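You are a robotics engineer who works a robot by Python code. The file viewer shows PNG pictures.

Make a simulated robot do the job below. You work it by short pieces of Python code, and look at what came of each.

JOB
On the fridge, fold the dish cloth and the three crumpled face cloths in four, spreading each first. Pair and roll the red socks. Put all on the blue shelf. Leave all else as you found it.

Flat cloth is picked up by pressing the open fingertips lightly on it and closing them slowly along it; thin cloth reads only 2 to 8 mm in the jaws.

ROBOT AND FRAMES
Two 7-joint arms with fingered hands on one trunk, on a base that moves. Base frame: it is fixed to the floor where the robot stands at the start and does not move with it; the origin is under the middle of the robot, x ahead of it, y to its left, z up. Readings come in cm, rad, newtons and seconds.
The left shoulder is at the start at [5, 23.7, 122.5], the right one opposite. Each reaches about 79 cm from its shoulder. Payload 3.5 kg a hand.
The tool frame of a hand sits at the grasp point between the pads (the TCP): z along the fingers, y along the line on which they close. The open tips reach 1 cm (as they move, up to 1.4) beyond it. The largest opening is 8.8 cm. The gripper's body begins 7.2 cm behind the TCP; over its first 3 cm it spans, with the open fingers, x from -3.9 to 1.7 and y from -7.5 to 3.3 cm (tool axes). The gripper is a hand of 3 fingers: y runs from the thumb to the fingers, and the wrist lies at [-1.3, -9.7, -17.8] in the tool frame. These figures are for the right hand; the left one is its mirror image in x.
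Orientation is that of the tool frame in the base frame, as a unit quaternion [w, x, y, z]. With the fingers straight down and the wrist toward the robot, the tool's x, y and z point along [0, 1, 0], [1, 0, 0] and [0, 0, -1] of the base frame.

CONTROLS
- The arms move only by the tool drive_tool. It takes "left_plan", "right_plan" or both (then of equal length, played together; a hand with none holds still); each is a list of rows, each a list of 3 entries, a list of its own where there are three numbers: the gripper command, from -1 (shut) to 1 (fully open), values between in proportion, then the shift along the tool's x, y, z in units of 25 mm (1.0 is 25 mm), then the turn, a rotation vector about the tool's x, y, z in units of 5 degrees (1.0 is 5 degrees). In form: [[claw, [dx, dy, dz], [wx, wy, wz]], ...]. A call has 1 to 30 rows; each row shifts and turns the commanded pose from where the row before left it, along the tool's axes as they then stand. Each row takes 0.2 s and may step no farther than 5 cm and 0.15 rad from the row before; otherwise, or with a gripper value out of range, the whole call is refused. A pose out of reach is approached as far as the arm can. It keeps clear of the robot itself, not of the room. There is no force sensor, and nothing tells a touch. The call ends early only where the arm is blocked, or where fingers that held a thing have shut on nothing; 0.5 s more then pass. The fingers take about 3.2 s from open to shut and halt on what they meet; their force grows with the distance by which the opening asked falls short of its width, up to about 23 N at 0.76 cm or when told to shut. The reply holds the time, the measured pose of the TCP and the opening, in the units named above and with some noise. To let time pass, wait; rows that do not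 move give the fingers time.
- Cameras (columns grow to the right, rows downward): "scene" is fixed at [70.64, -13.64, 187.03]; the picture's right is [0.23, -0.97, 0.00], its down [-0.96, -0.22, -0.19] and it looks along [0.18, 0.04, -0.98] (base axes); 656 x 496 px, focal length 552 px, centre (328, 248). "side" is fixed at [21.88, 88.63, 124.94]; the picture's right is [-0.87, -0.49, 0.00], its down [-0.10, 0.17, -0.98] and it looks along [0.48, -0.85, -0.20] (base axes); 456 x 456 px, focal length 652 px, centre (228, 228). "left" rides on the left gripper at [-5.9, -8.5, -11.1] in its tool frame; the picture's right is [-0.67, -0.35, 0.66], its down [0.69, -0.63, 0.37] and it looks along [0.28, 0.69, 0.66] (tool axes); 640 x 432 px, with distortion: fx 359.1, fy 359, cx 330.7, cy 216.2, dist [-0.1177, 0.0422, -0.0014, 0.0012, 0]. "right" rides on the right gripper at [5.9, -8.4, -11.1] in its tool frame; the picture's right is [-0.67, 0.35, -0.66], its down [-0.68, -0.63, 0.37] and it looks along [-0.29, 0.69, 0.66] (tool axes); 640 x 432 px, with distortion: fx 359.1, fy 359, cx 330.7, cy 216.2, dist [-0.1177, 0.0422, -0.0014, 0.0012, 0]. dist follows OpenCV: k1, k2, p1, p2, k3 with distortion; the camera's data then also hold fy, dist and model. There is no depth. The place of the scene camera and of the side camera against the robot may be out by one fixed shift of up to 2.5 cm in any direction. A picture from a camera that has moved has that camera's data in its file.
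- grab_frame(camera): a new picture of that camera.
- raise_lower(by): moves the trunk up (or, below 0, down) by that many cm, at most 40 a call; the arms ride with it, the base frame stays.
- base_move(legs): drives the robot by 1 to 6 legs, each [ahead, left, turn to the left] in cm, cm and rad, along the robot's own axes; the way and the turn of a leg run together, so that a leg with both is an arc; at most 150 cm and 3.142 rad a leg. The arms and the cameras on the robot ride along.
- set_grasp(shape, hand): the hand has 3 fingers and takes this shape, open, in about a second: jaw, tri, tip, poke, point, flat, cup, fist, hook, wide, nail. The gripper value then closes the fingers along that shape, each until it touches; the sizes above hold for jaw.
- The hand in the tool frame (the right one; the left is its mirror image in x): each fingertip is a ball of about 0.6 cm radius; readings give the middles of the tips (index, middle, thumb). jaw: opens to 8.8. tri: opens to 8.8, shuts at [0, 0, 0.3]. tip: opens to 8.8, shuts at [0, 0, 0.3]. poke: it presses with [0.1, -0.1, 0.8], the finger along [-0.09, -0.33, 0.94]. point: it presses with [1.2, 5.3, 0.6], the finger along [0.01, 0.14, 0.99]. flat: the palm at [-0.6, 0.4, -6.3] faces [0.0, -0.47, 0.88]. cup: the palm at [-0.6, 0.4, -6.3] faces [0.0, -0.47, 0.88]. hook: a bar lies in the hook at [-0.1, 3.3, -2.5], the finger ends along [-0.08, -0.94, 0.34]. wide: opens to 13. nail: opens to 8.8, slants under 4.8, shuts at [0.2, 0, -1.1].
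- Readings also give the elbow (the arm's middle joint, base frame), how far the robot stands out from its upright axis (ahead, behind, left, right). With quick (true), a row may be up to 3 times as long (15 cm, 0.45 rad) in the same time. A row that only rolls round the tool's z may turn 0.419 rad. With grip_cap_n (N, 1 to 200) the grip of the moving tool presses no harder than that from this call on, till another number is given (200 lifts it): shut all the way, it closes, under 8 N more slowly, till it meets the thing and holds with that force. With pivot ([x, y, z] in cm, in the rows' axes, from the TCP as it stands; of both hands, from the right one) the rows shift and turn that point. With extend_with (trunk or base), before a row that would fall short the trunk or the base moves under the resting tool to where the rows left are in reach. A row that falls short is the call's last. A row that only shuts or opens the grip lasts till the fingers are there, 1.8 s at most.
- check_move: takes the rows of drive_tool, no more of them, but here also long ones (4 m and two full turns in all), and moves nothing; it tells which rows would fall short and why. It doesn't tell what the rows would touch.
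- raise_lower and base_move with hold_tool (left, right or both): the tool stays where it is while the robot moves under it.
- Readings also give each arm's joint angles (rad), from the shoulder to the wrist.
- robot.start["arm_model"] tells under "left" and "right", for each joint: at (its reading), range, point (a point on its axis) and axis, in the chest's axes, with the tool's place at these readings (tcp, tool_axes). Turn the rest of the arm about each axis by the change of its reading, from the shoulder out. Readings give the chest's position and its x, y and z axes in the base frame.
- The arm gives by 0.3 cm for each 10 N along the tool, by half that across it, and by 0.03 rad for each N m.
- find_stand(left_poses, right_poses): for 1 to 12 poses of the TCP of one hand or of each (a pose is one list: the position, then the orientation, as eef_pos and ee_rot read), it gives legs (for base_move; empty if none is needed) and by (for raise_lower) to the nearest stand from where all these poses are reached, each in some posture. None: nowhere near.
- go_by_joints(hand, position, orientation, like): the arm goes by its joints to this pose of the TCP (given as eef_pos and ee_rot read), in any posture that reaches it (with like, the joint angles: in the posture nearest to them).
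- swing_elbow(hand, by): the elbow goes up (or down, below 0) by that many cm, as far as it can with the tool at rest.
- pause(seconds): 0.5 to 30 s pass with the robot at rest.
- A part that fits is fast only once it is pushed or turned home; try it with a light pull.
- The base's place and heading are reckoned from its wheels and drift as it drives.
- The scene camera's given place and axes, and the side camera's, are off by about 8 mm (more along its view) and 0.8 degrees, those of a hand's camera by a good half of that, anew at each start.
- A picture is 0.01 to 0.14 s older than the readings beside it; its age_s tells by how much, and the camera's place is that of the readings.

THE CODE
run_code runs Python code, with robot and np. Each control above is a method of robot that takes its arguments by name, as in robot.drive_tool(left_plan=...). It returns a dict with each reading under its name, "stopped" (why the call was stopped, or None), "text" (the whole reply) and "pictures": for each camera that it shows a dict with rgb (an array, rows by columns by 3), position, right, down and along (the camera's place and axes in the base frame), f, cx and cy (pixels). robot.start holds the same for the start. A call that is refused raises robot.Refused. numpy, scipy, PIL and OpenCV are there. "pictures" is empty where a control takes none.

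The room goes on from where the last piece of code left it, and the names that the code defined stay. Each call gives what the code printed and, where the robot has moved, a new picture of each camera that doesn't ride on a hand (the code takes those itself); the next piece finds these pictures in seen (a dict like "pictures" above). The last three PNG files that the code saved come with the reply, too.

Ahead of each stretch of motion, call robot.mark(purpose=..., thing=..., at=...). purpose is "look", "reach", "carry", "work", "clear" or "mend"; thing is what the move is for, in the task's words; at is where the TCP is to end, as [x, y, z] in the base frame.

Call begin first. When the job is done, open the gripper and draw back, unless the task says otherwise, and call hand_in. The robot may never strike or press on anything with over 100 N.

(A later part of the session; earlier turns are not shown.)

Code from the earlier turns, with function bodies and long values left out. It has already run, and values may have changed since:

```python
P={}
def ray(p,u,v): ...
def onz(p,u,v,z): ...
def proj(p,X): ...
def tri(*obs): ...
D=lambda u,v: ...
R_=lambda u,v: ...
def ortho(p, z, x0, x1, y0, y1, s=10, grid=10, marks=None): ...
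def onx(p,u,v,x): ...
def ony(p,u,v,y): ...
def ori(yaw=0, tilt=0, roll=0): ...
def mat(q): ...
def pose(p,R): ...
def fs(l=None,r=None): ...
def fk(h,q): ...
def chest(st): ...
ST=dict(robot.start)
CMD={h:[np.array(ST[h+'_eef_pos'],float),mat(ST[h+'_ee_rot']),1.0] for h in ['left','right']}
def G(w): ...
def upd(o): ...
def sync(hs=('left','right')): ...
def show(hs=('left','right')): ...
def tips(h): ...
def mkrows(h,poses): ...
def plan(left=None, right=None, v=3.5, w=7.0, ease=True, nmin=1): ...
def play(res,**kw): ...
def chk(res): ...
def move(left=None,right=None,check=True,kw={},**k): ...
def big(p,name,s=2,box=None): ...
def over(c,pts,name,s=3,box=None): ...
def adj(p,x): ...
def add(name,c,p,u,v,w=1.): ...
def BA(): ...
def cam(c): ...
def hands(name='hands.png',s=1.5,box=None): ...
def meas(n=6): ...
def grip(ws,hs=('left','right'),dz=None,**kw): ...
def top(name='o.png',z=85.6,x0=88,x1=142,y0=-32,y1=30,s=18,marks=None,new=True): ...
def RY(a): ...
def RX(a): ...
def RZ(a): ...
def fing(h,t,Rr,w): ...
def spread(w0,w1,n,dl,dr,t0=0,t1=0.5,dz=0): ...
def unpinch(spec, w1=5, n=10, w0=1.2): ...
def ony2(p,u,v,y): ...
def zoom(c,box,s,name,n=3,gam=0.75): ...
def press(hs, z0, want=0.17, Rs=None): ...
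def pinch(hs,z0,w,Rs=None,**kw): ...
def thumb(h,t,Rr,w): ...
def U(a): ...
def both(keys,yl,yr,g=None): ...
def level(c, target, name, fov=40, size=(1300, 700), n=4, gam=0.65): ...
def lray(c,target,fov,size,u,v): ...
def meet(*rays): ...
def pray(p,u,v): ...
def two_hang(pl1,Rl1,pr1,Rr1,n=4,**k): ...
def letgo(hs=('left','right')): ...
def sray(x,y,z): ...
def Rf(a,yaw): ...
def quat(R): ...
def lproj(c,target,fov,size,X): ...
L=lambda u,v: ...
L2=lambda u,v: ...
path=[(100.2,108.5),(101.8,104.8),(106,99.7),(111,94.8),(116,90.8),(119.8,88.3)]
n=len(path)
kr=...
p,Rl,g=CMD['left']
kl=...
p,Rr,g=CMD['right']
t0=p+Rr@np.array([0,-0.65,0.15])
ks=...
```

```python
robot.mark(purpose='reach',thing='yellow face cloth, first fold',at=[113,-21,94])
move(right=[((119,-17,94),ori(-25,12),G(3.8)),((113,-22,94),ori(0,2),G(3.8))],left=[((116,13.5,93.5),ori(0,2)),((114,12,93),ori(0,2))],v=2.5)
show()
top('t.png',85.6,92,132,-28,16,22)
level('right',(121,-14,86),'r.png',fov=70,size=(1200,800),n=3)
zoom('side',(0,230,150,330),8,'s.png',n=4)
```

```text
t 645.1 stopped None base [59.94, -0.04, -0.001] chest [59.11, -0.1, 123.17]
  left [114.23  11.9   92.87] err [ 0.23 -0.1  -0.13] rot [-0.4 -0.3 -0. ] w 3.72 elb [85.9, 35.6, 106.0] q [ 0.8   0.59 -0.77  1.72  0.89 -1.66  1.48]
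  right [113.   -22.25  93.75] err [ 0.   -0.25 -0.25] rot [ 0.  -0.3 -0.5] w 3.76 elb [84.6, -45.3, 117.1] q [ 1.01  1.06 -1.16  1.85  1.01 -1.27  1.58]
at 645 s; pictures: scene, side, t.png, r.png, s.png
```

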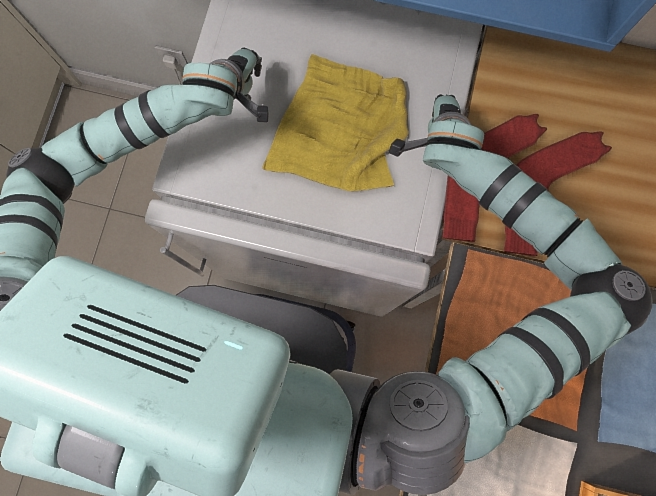

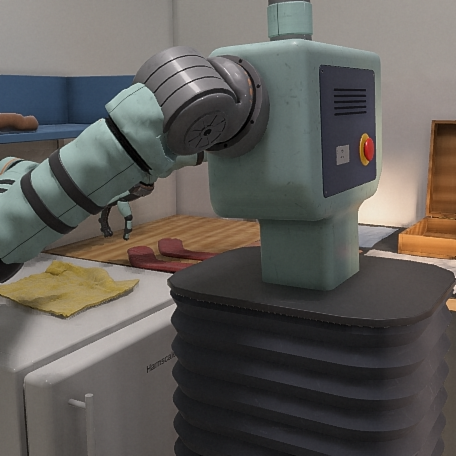

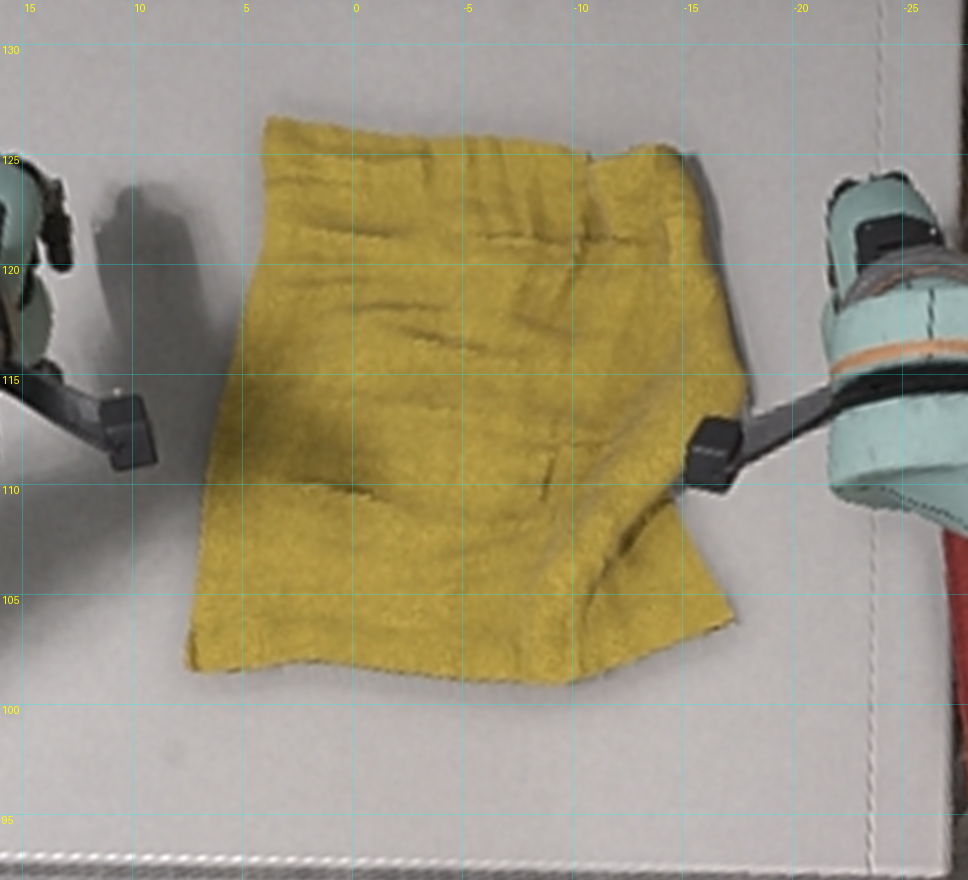

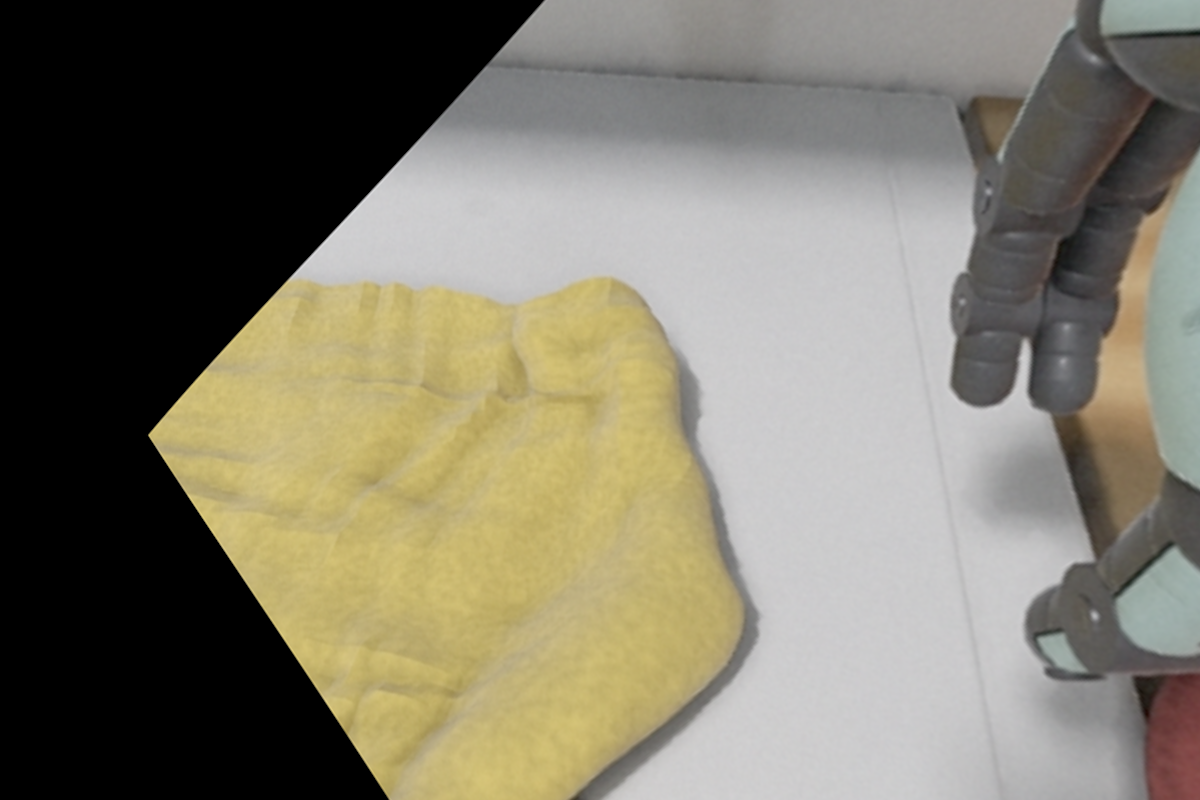

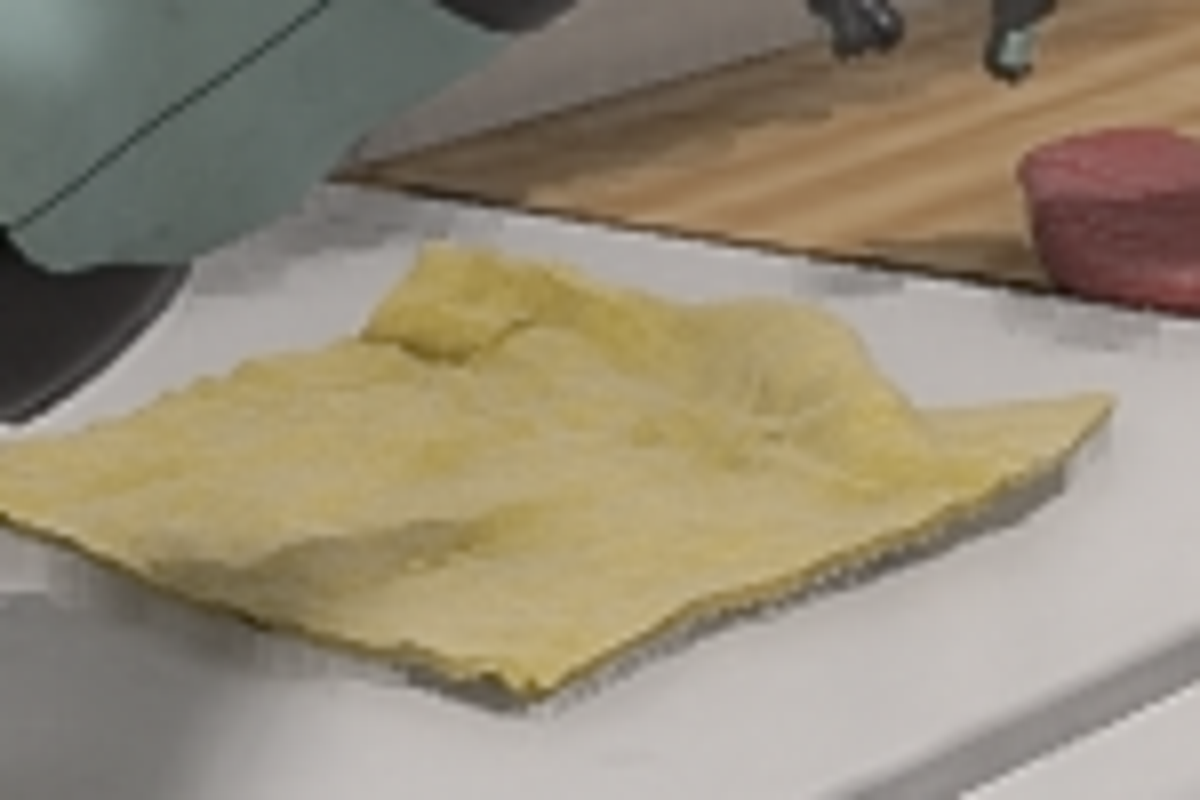

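```python
robot.mark(purpose='mend',thing='yellow face cloth, tucked edge',at=[101.8,-16.7,86.3])
Rr=ori(-15,8); Rl=ori(-7,1.5)
a=thumb('right',(103.85,-14.8,88.6),Rr,3.8)
move(left=[((109,8,91.5),ori(-4,2)),((105.05,5.0,88.4),Rl,G(3.8))],right=[((109,-18,92),ori(-8,5)),a],v=2.2)
show()
dz=press(['left','right'],{'left':86.0,'right':86.38})
level('right',(106,-14,86),'r.png',fov=60,size=(1000,700),n=2)
p=CMD['right'][0]; t=p+Rr@np.array([0,-2.52,0.15]); print(t)
move(right=[thumb('right',(99.4,-16.2,t[2]),ori(-10,7),3.8)],v=0.9,check=False)
show()
top('t.png',85.6,92,132,-28,16,22)
hands('h.png',1.3)
```

```text
t 647.1 stopped None base [59.94, -0.04, -0.001] chest [59.03, -0.09, 123.23]
  left [105.29   4.9   88.26] err [ 0.24 -0.1  -0.14] rot [-0.3 -0.6  0.2] w 3.72 elb [83.1, 33.4, 101.9] q [ 0.68  0.48 -0.94  1.89  0.73 -1.74  1.6 ]
  right [106.23 -15.71  88.84] err [-0.01 -0.27 -0.26] rot [-0.   0.1 -0.3] w 3.76 elb [85.2, -40.7, 109.8] q [ 0.87  0.81 -1.23  2.    0.81 -1.85  2.25]
  press {'left': (86.34, np.float64(0.34)), 'right': (86.53, np.float64(0.15))}
  tips left [[107.76, 3.99, 86.09], [107.84, 5.5, 86.11], [102.8, 5.14, 86.09]]
  tips right [[108.71, -15.86, 86.58], [108.36, -17.17, 86.5], [103.9, -15.02, 85.91]]
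[103.85 -14.8   86.14]
t 650.7 stopped None base [59.94, -0.04, -0.001] chest [58.86, -0.09, 123.32]
  left [105.29   4.86  86.34] err [ 0.24 -0.14  0.2 ] rot [-0.3 -0.5  0.2] w 3.68 elb [82.7, 33.3, 101.6] q [ 0.67  0.47 -0.96  1.84  0.68 -1.66  1.58]
  right [101.91 -16.82  86.54] err [ 0.06 -0.19 -0.06] rot [-0.1 -0.2 -0.5] w 3.78 elb [82.8, -42.9, 109.4] q [ 0.79  0.88 -1.3   2.11  0.69 -1.76  2.23]
at 651 s; pictures: scene, side, r.png, t.png, h.png
```

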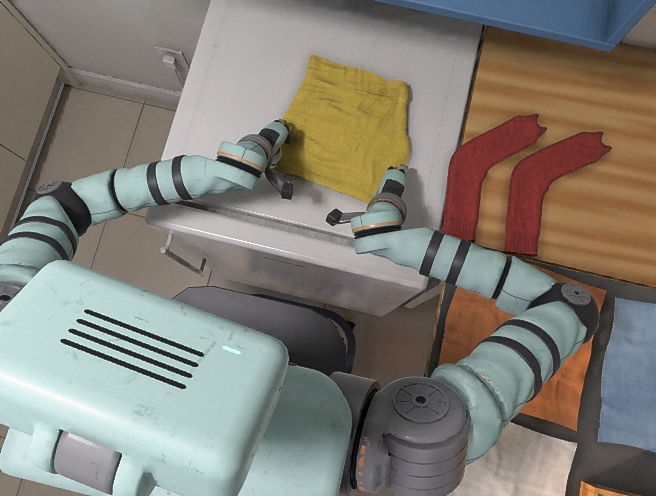

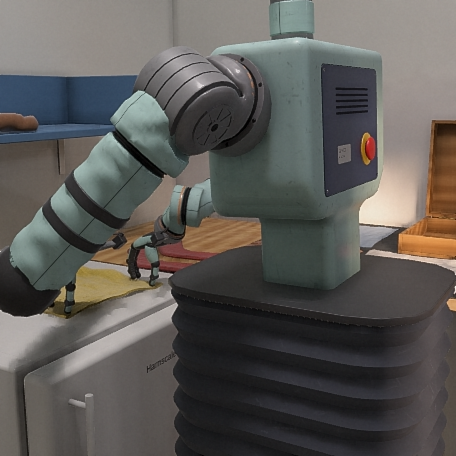

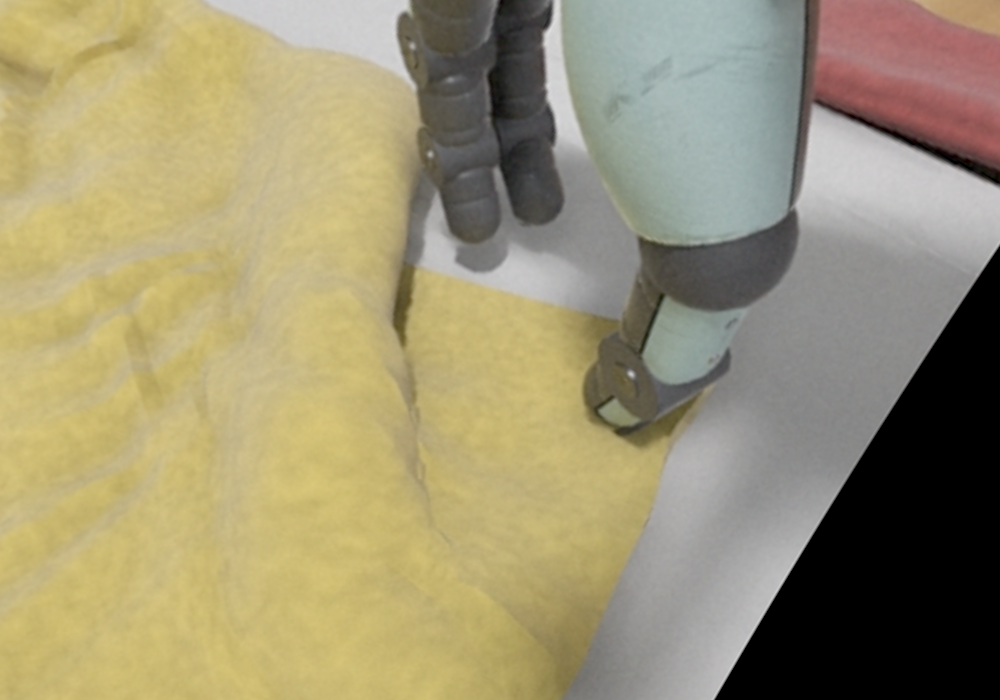

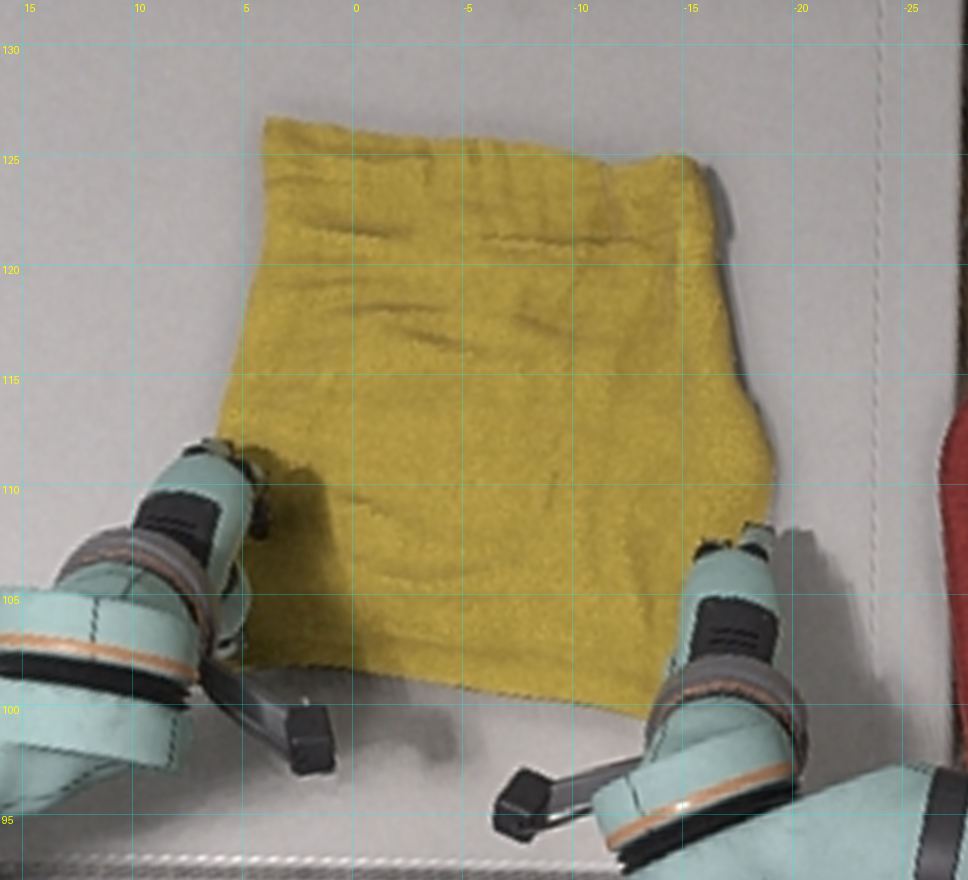

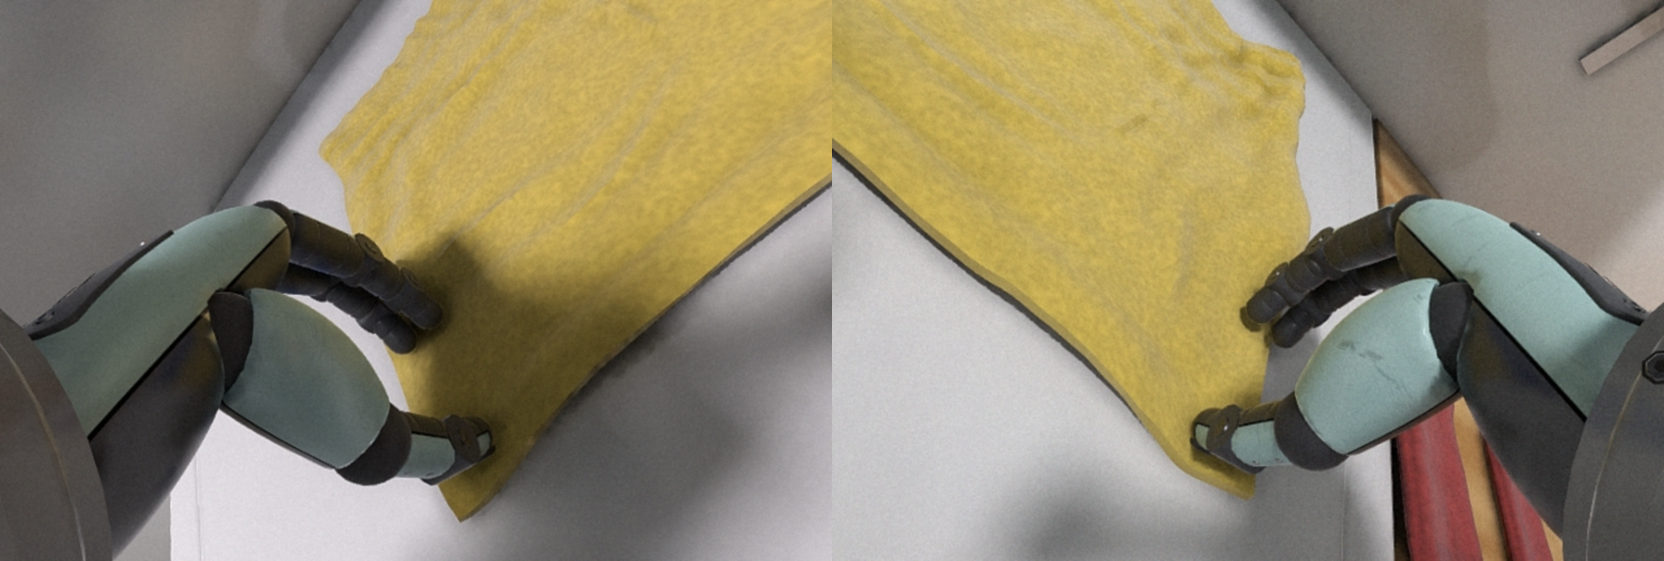

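```python
robot.mark(purpose='mend',thing='yellow face cloth, tucked edge',at=[102,-16.3,86.2])
Rr=ori(0,1.5)
a=thumb('right',(99.4,-16.2,86.15),Rr,3.8)
pl=CMD['left'][0]
move(right=[a],left=[(pl+[0,0,0.1],CMD['left'][1])],v=0.6,w=3,check=False)
show(); print(tips('left'),tips('right'))
grip([3.4,3.0,2.6,2.2,1.9]); print(tips('left'),tips('right'))
hands('h.png',2.4,box=(180,170,480,410))
```

```text
t 652.4 stopped None base [59.94, -0.04, -0.001] chest [58.92, -0.1, 123.32]
  left [105.29   4.84  86.37] err [ 0.24 -0.16  0.13] rot [-0.3 -0.3  0.2] w 3.72 elb [82.7, 33.2, 101.6] q [ 0.67  0.47 -0.96  1.84  0.68 -1.67  1.58]
  right [101.89 -16.44  86.24] err [-0.03 -0.24 -0.13] rot [-0.1 -0.  -0.2] w 3.84 elb [83.3, -44.0, 111.7] q [ 0.85  0.95 -1.33  2.09  0.73 -1.51  1.98]
[[107.74   4.1   86.06]
 [107.85   5.49  86.09]
 [102.71   5.18  86.  ]] [[104.36 -15.99  86.02]
 [104.36 -17.34  85.94]
 [ 99.32 -16.4   85.88]]
[[106.25   4.28  86.01]
 [106.64   5.51  86.1 ]
 [104.42   4.89  86.17]] [[103.06 -15.97  85.99]
 [103.23 -17.42  86.2 ]
 [100.88 -16.27  86.09]]
at 654 s; pictures: scene, side, h.png
```

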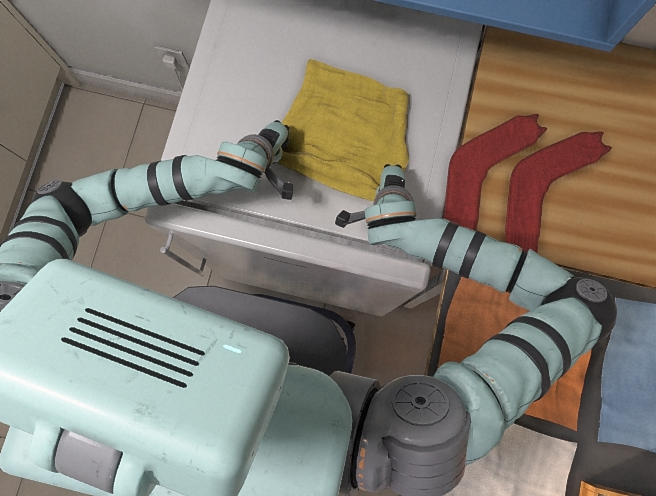

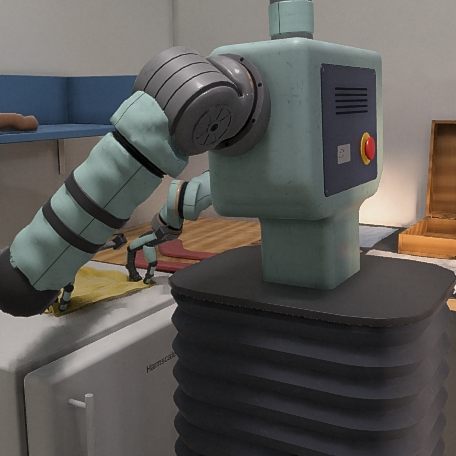

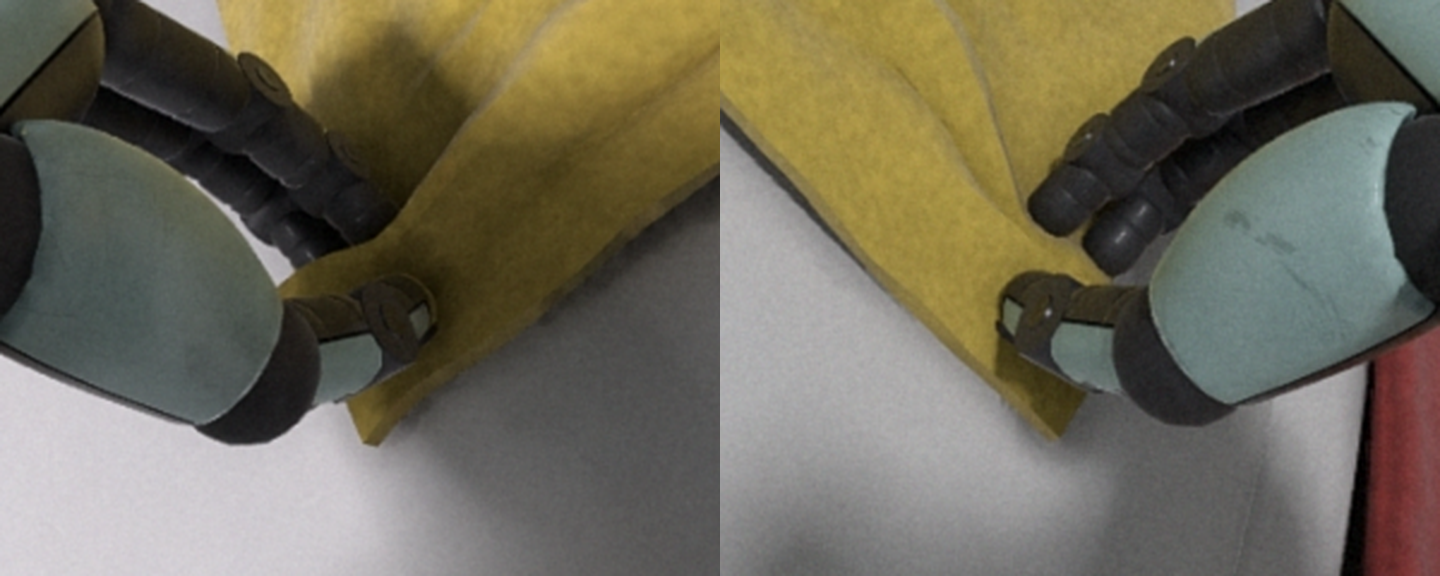

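```python
level('right',(102,-16,86),'r.png',fov=45,size=(1200,800),n=5)
zoom('side',(110,250,175,300),16,'s.png',n=6)
top('t.png',85.6,92,132,-28,16,22)
```

```text
at 655 s; pictures: r.png, s.png, t.png
```

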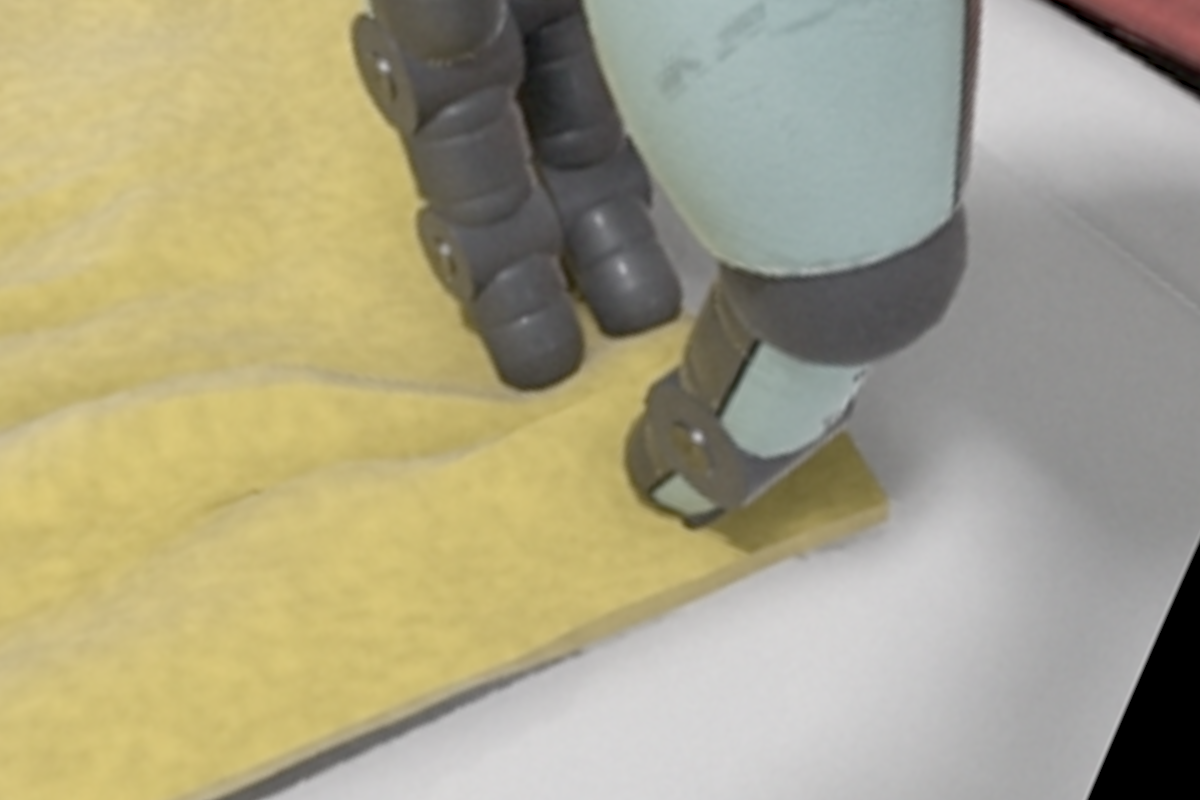

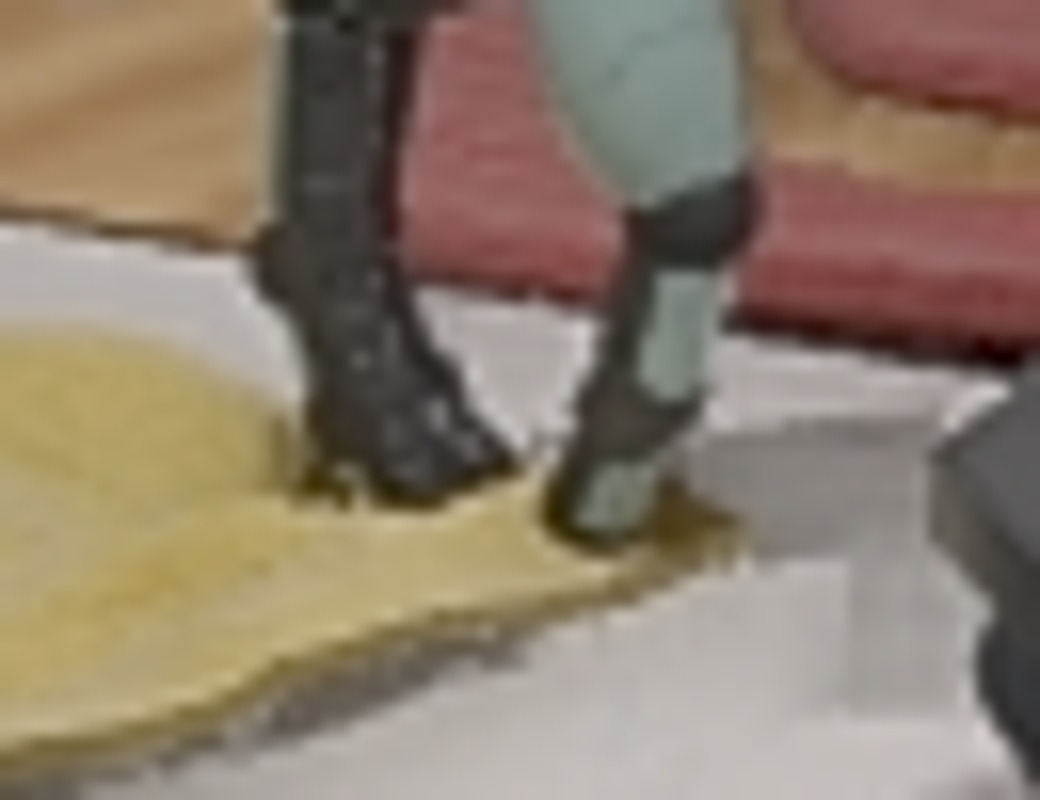

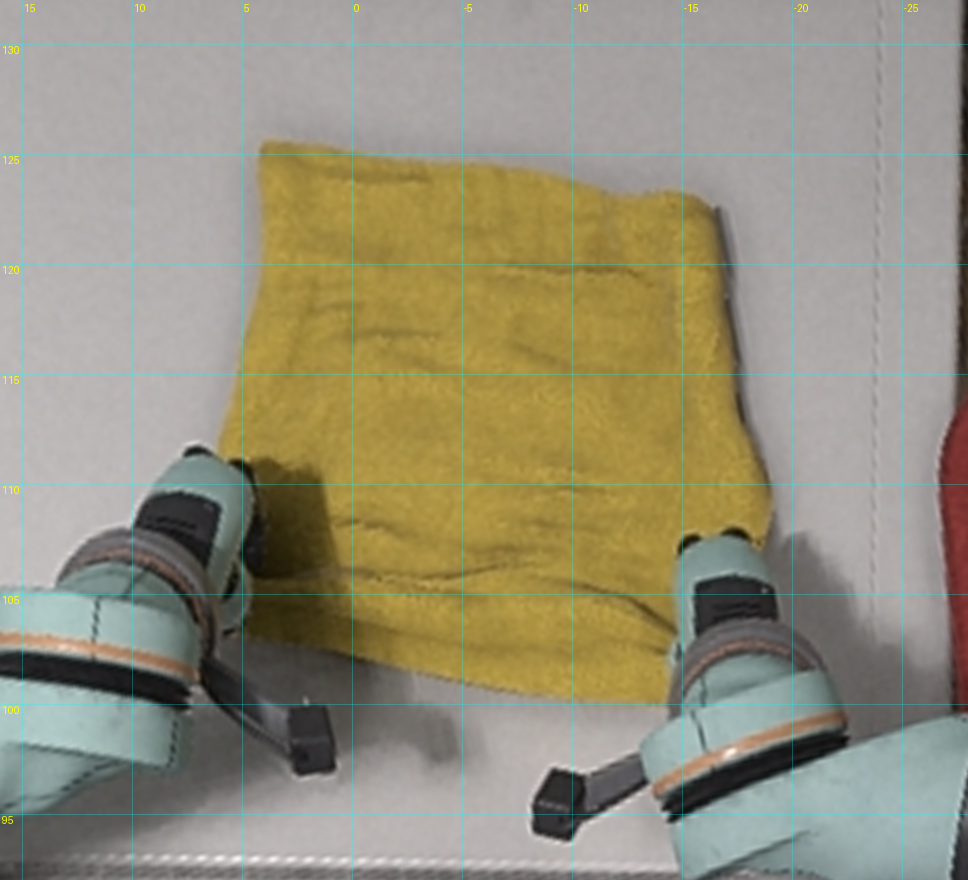

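```python
t=np.array([100.85,-16.1,86.12])
ks=[thumb('right',t,ori(0,a),w) for a,w in [(6,1.9),(11,1.9),(13,2.5),(12,3.1),(10,3.7),(9,4.3),(7,4.8),(4,4.8),(1.2,4.8),(1.2,4.8)]]
play({'right':ks}); show(['right']); print(tips('right'))
p,Rr,g=CMD['right']
play({'right':[(p+np.array([-0.08*i,0,0]),Rr,G(w)) for i,w in enumerate([4.4,4.0,3.6,3.2,2.8,2.4,2.0])]}); print(tips('right'))
level('right',(103,-16,86),'r.png',fov=45,size=(1200,800),n=3)
```

```text
t 657.0 stopped None base [59.93, -0.04, -0.001] chest [58.95, -0.12, 123.25]
  right [103.83 -16.38  86.15] err [-0.04 -0.28 -0.18] rot [-0.2  0.1 -0.3] w 3.66 elb [84.2, -43.4, 112.1] q [ 0.89  0.93 -1.33  2.03  0.76 -1.46  1.94]
[[105.79 -16.09  85.93]
 [106.32 -17.2   86.06]
 [101.65 -16.39  86.01]]
[[104.91 -15.91  85.94]
 [104.84 -17.27  85.98]
 [101.99 -16.38  85.97]]
at 661 s; pictures: scene, side, r.png
```

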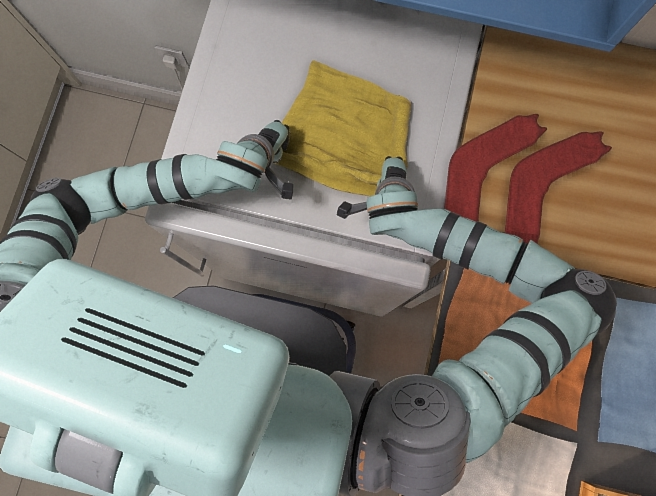

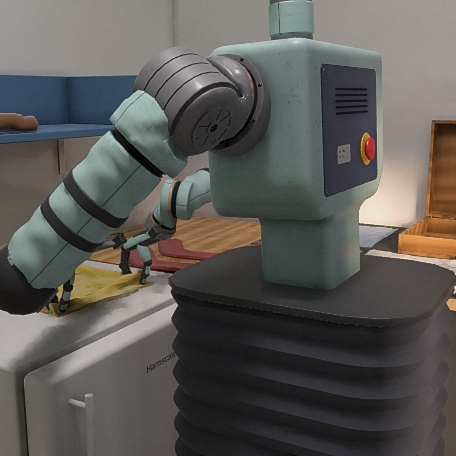

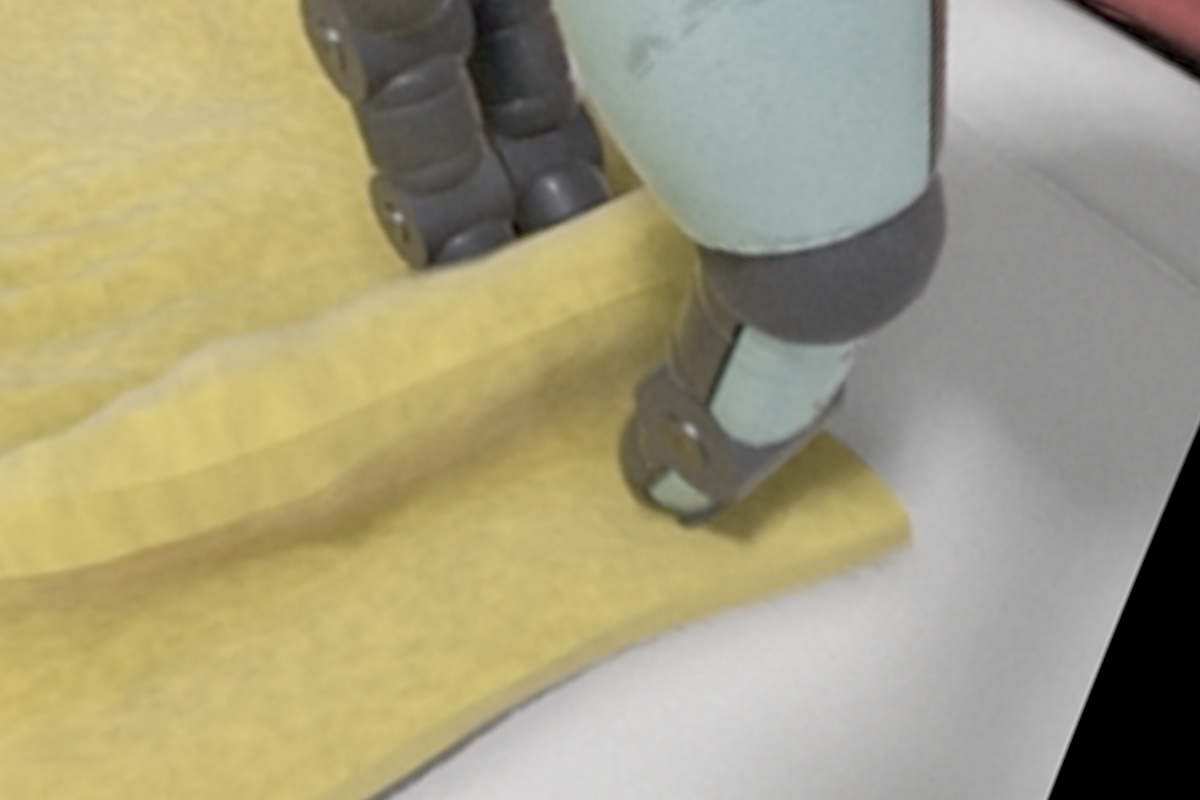

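```python
grip([1.6,1.25,0,0]); print(ST['left_width'],ST['right_width'],ST['left_fingertips'],ST['right_fingertips'])
robot.mark(purpose='mend',thing='yellow face cloth, spreading',at=[116.3,12.5,110])
move(left=[((106.5,5.3,90),ori(-4,8)),((111,8,99),ori(0,20)),((116.1,12.4,110.2),ori(0,30))],
     right=[((105,-15.9,90),ori(0,8)),((110.6,-13.1,99),ori(0,20)),((116.3,-8.7,110.6),ori(0,30))],v=2.0,w=4)
show()
zoom('side',(0,150,170,320),6,'s.png',n=3)
zoom('scene',(200,0,450,200),4,'t.png',n=2)
hands('h.png',1.3)
```

```text
1.04 1.0 [[-0.06, 0.92, 0.19], [0.91, 1.01, 0.2], [0.12, -0.51, -0.01]] [[0.08, 0.89, 0.18], [-0.99, 0.9, 0.24], [-0.1, -0.67, 0.02]]
t 666.6 stopped None base [59.94, -0.04, -0.001] chest [59.11, -0.06, 123.19]
  left [116.22  12.42 110.1 ] err [ 0.12  0.02 -0.1 ] rot [-0.4 -0.1 -0.1] w 0.42 elb [87.3, 37.8, 109.8] q [ 0.89  0.69 -0.68  2.04  0.67 -1.75  1.58]
  right [116.39  -8.93 110.33] err [ 0.09 -0.23 -0.27] rot [-0.2  0.2 -0.5] w 0.28 elb [91.1, -37.6, 119.7] q [ 1.27  0.81 -1.12  1.99  0.81 -1.75  1.98]
at 667 s; pictures: scene, side, s.png, t.png, h.png
```

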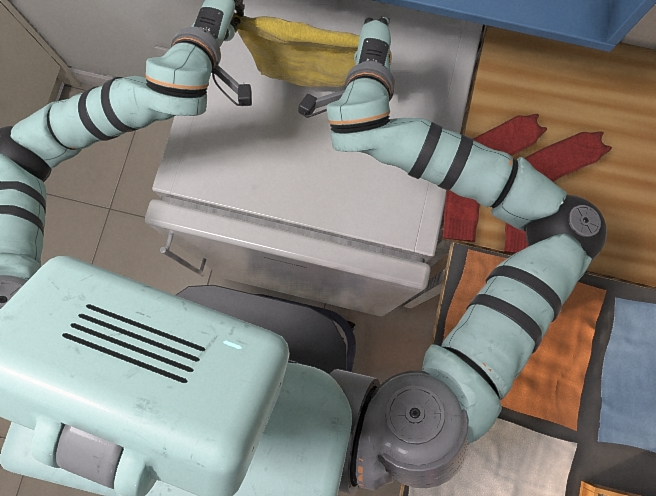

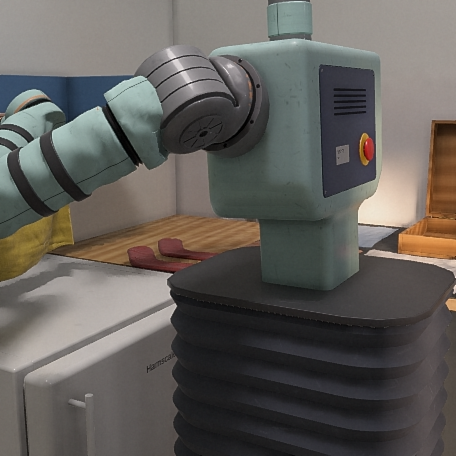

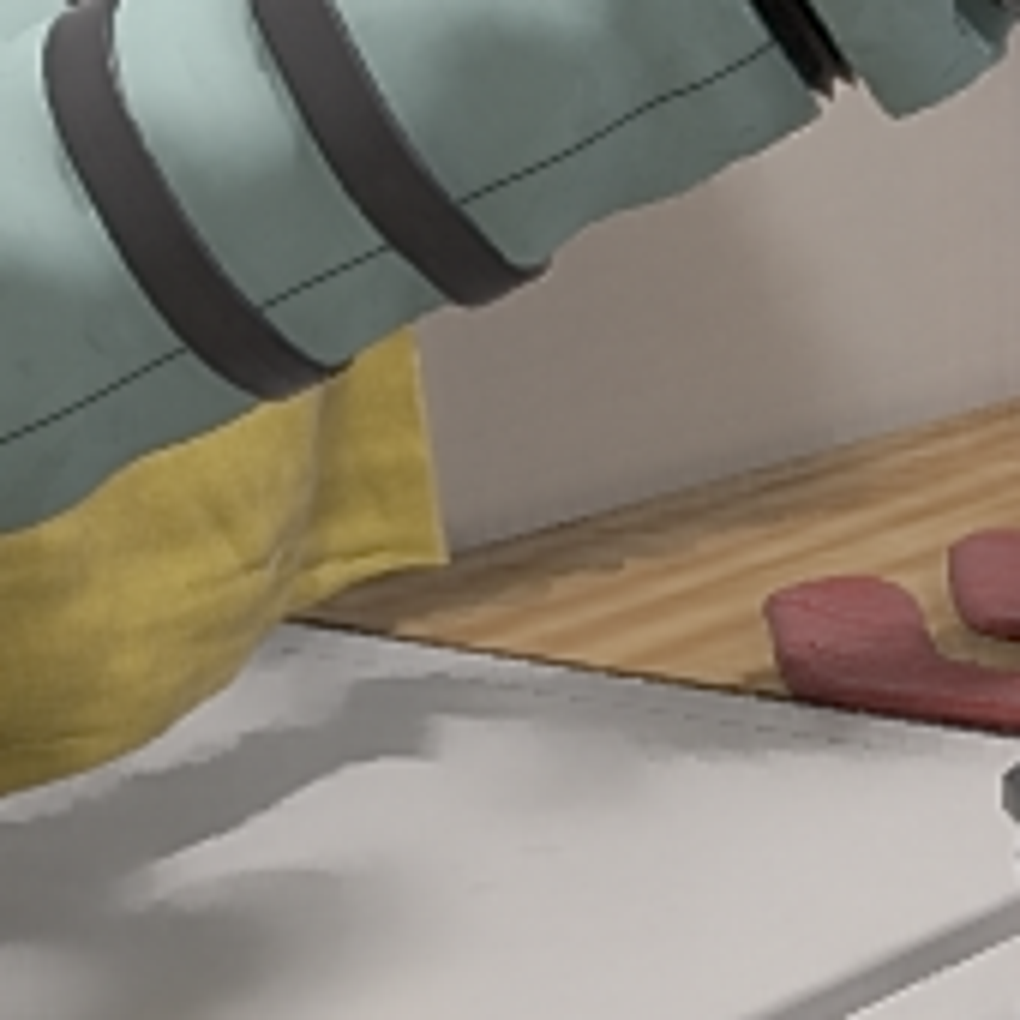

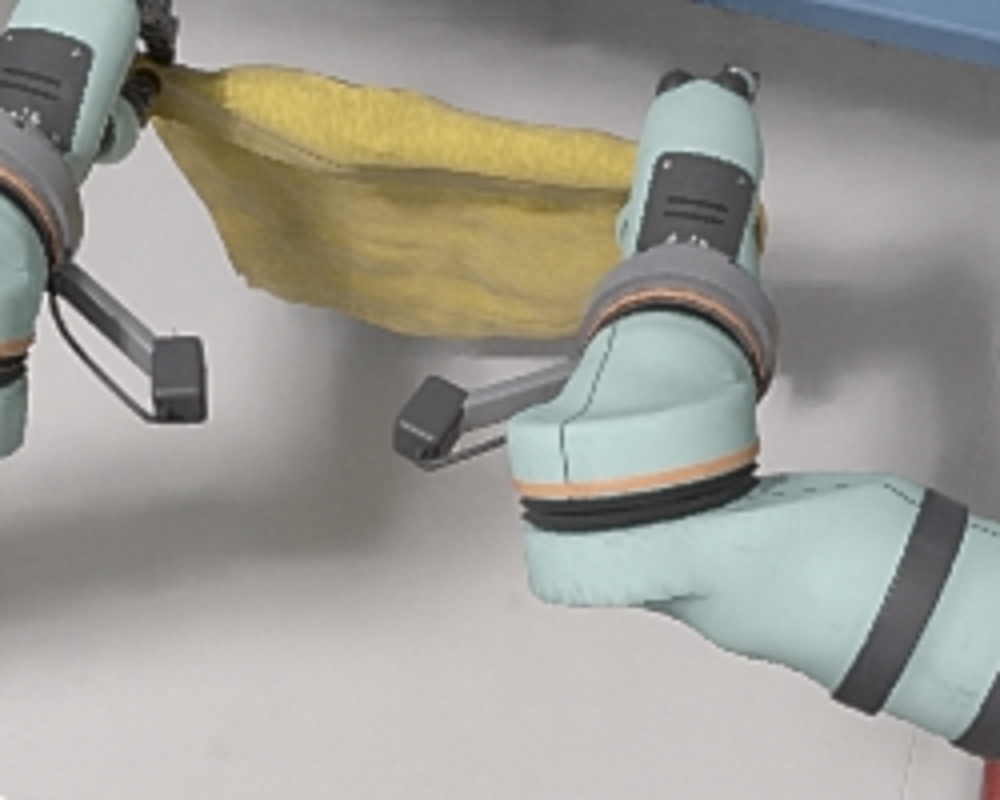

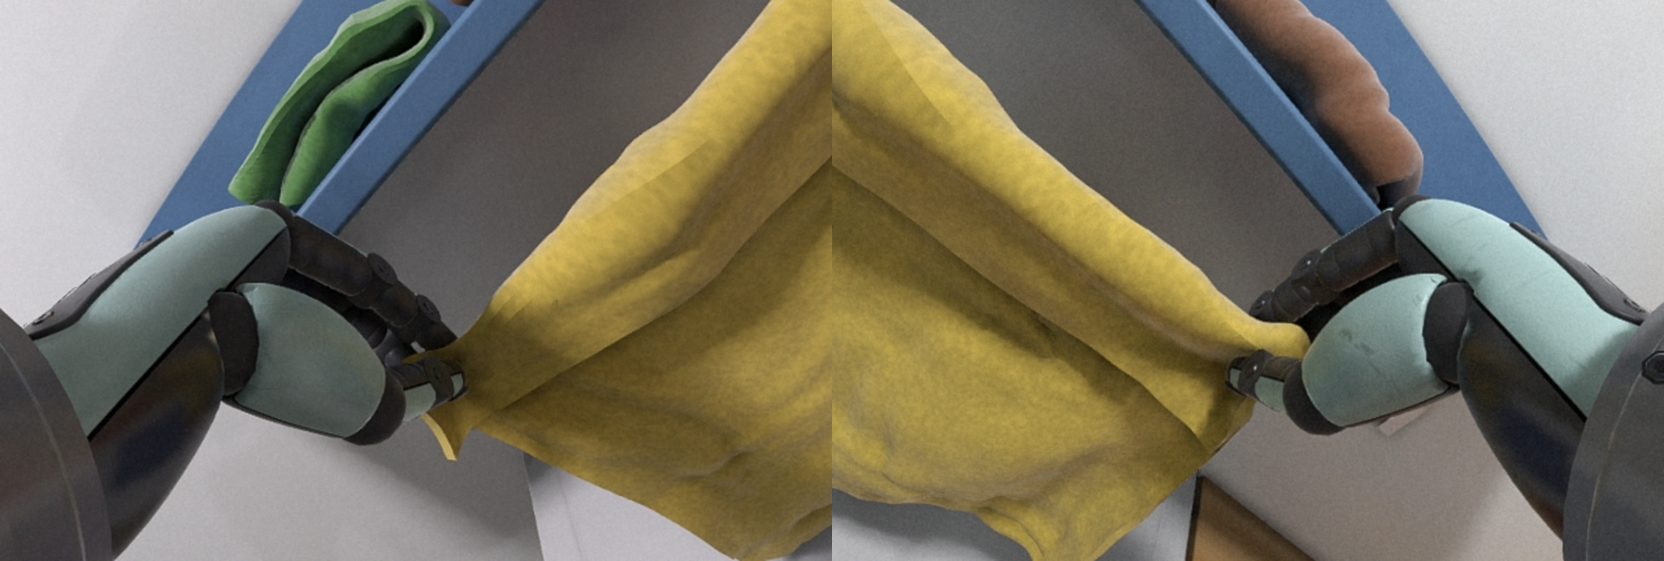

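```python
for uv,yy in [((74,243.8),-11.5),((27,273),0),((0,282),5)]:
    c,d=pray(P['side'],*uv); print([ (c+d*(x-c[0])/d[0]).round(1).tolist() for x in (114,116,118)])
S=P['scene']
for uv in [(200+243/4,283/4),(200+420/4,338/4),(200+570/4,338/4)]: print(onz(S,*uv,89).round(1))
path=[(117.6,108.3,36),(115.5,106.4,33),(112,104.8,28),(107.5,102.3,22),(103,98.2,15),(99,93.3,9),(96.2,89.2,4),(95.0,87.2,2)]
kl=[((x-0.1,12.4,z),ori(0,t)) for x,z,t in path]; kr=[((x,-8.7,z+0.15),ori(0,t)) for x,z,t in path]
print(chk(plan(kl,kr)))
```

```text
[[114.0, -9.4, 94.3], [116.0, -11.6, 93.7], [118.0, -13.8, 93.0]]
[[114.0, 3.7, 91.4], [116.0, 1.8, 90.6], [118.0, -0.1, 89.9]]
[[114.0, 10.2, 91.3], [116.0, 8.5, 90.6], [118.0, 6.7, 89.8]]
[119.3  11.8  89. ]
[118.4   3.   89. ]
[119.9  -3.9  89. ]
True
at 669 s; pictures: scene, side
```

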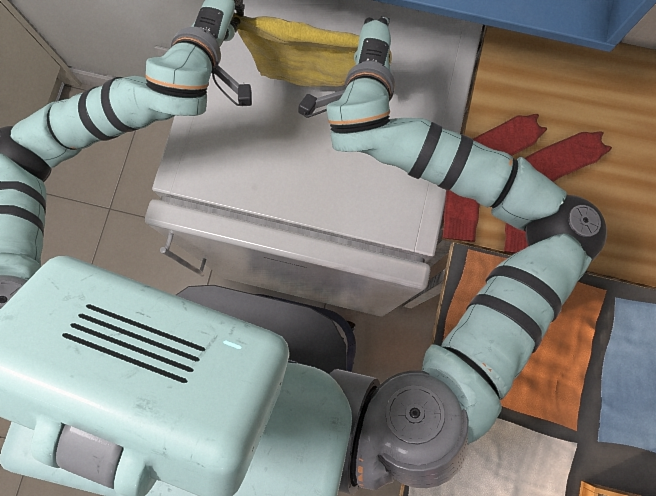

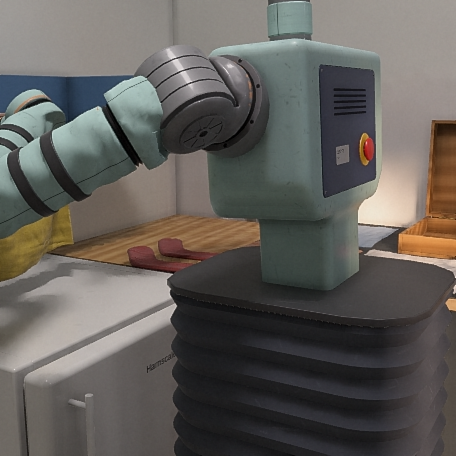

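```python
robot.mark(purpose='work',thing='yellow face cloth, spreading',at=[95,12.4,87.2])
path=[(117.8,107.2,37,-0.5),(116.8,105.3,35,-1.2),(113.5,103.8,30,-1.4),(109.5,102,24,-1.2),(105,98.9,18,-0.8),(100.5,94.4,11,-0.3),(96.8,89.8,5,0),(95.2,87.4,2,0.15)]
kl=[((x-0.1,12.4,z),ori(0,t)) for x,z,t,d in path]; kr=[((x,-8.7,z+d),ori(0,t)) for x,z,t,d in path]
move(left=kl,right=kr,v=2.0,w=4)
show()
top('t.png',85.6,88,128,-20,24,22)
hands('h.png',1.3)
```

```text
t 673.5 stopped None base [59.94, -0.04, -0.001] chest [58.96, -0.04, 123.2]
  left [95.3  12.33 87.16] err [ 0.2  -0.07 -0.24] rot [-0.3 -0.3  0.3] w 0.4 elb [73.8, 39.7, 99.5] q [ 0.35  0.65 -0.91  2.27  0.62 -1.91  1.77]
  right [95.23 -8.87 87.29] err [ 0.03 -0.17 -0.26] rot [ 0.   0.1 -0.2] w 0.28 elb [84.0, -38.8, 106.2] q [ 0.79  0.71 -1.34  2.23  0.81 -1.98  2.25]
at 673 s; pictures: scene, side, t.png, h.png
```

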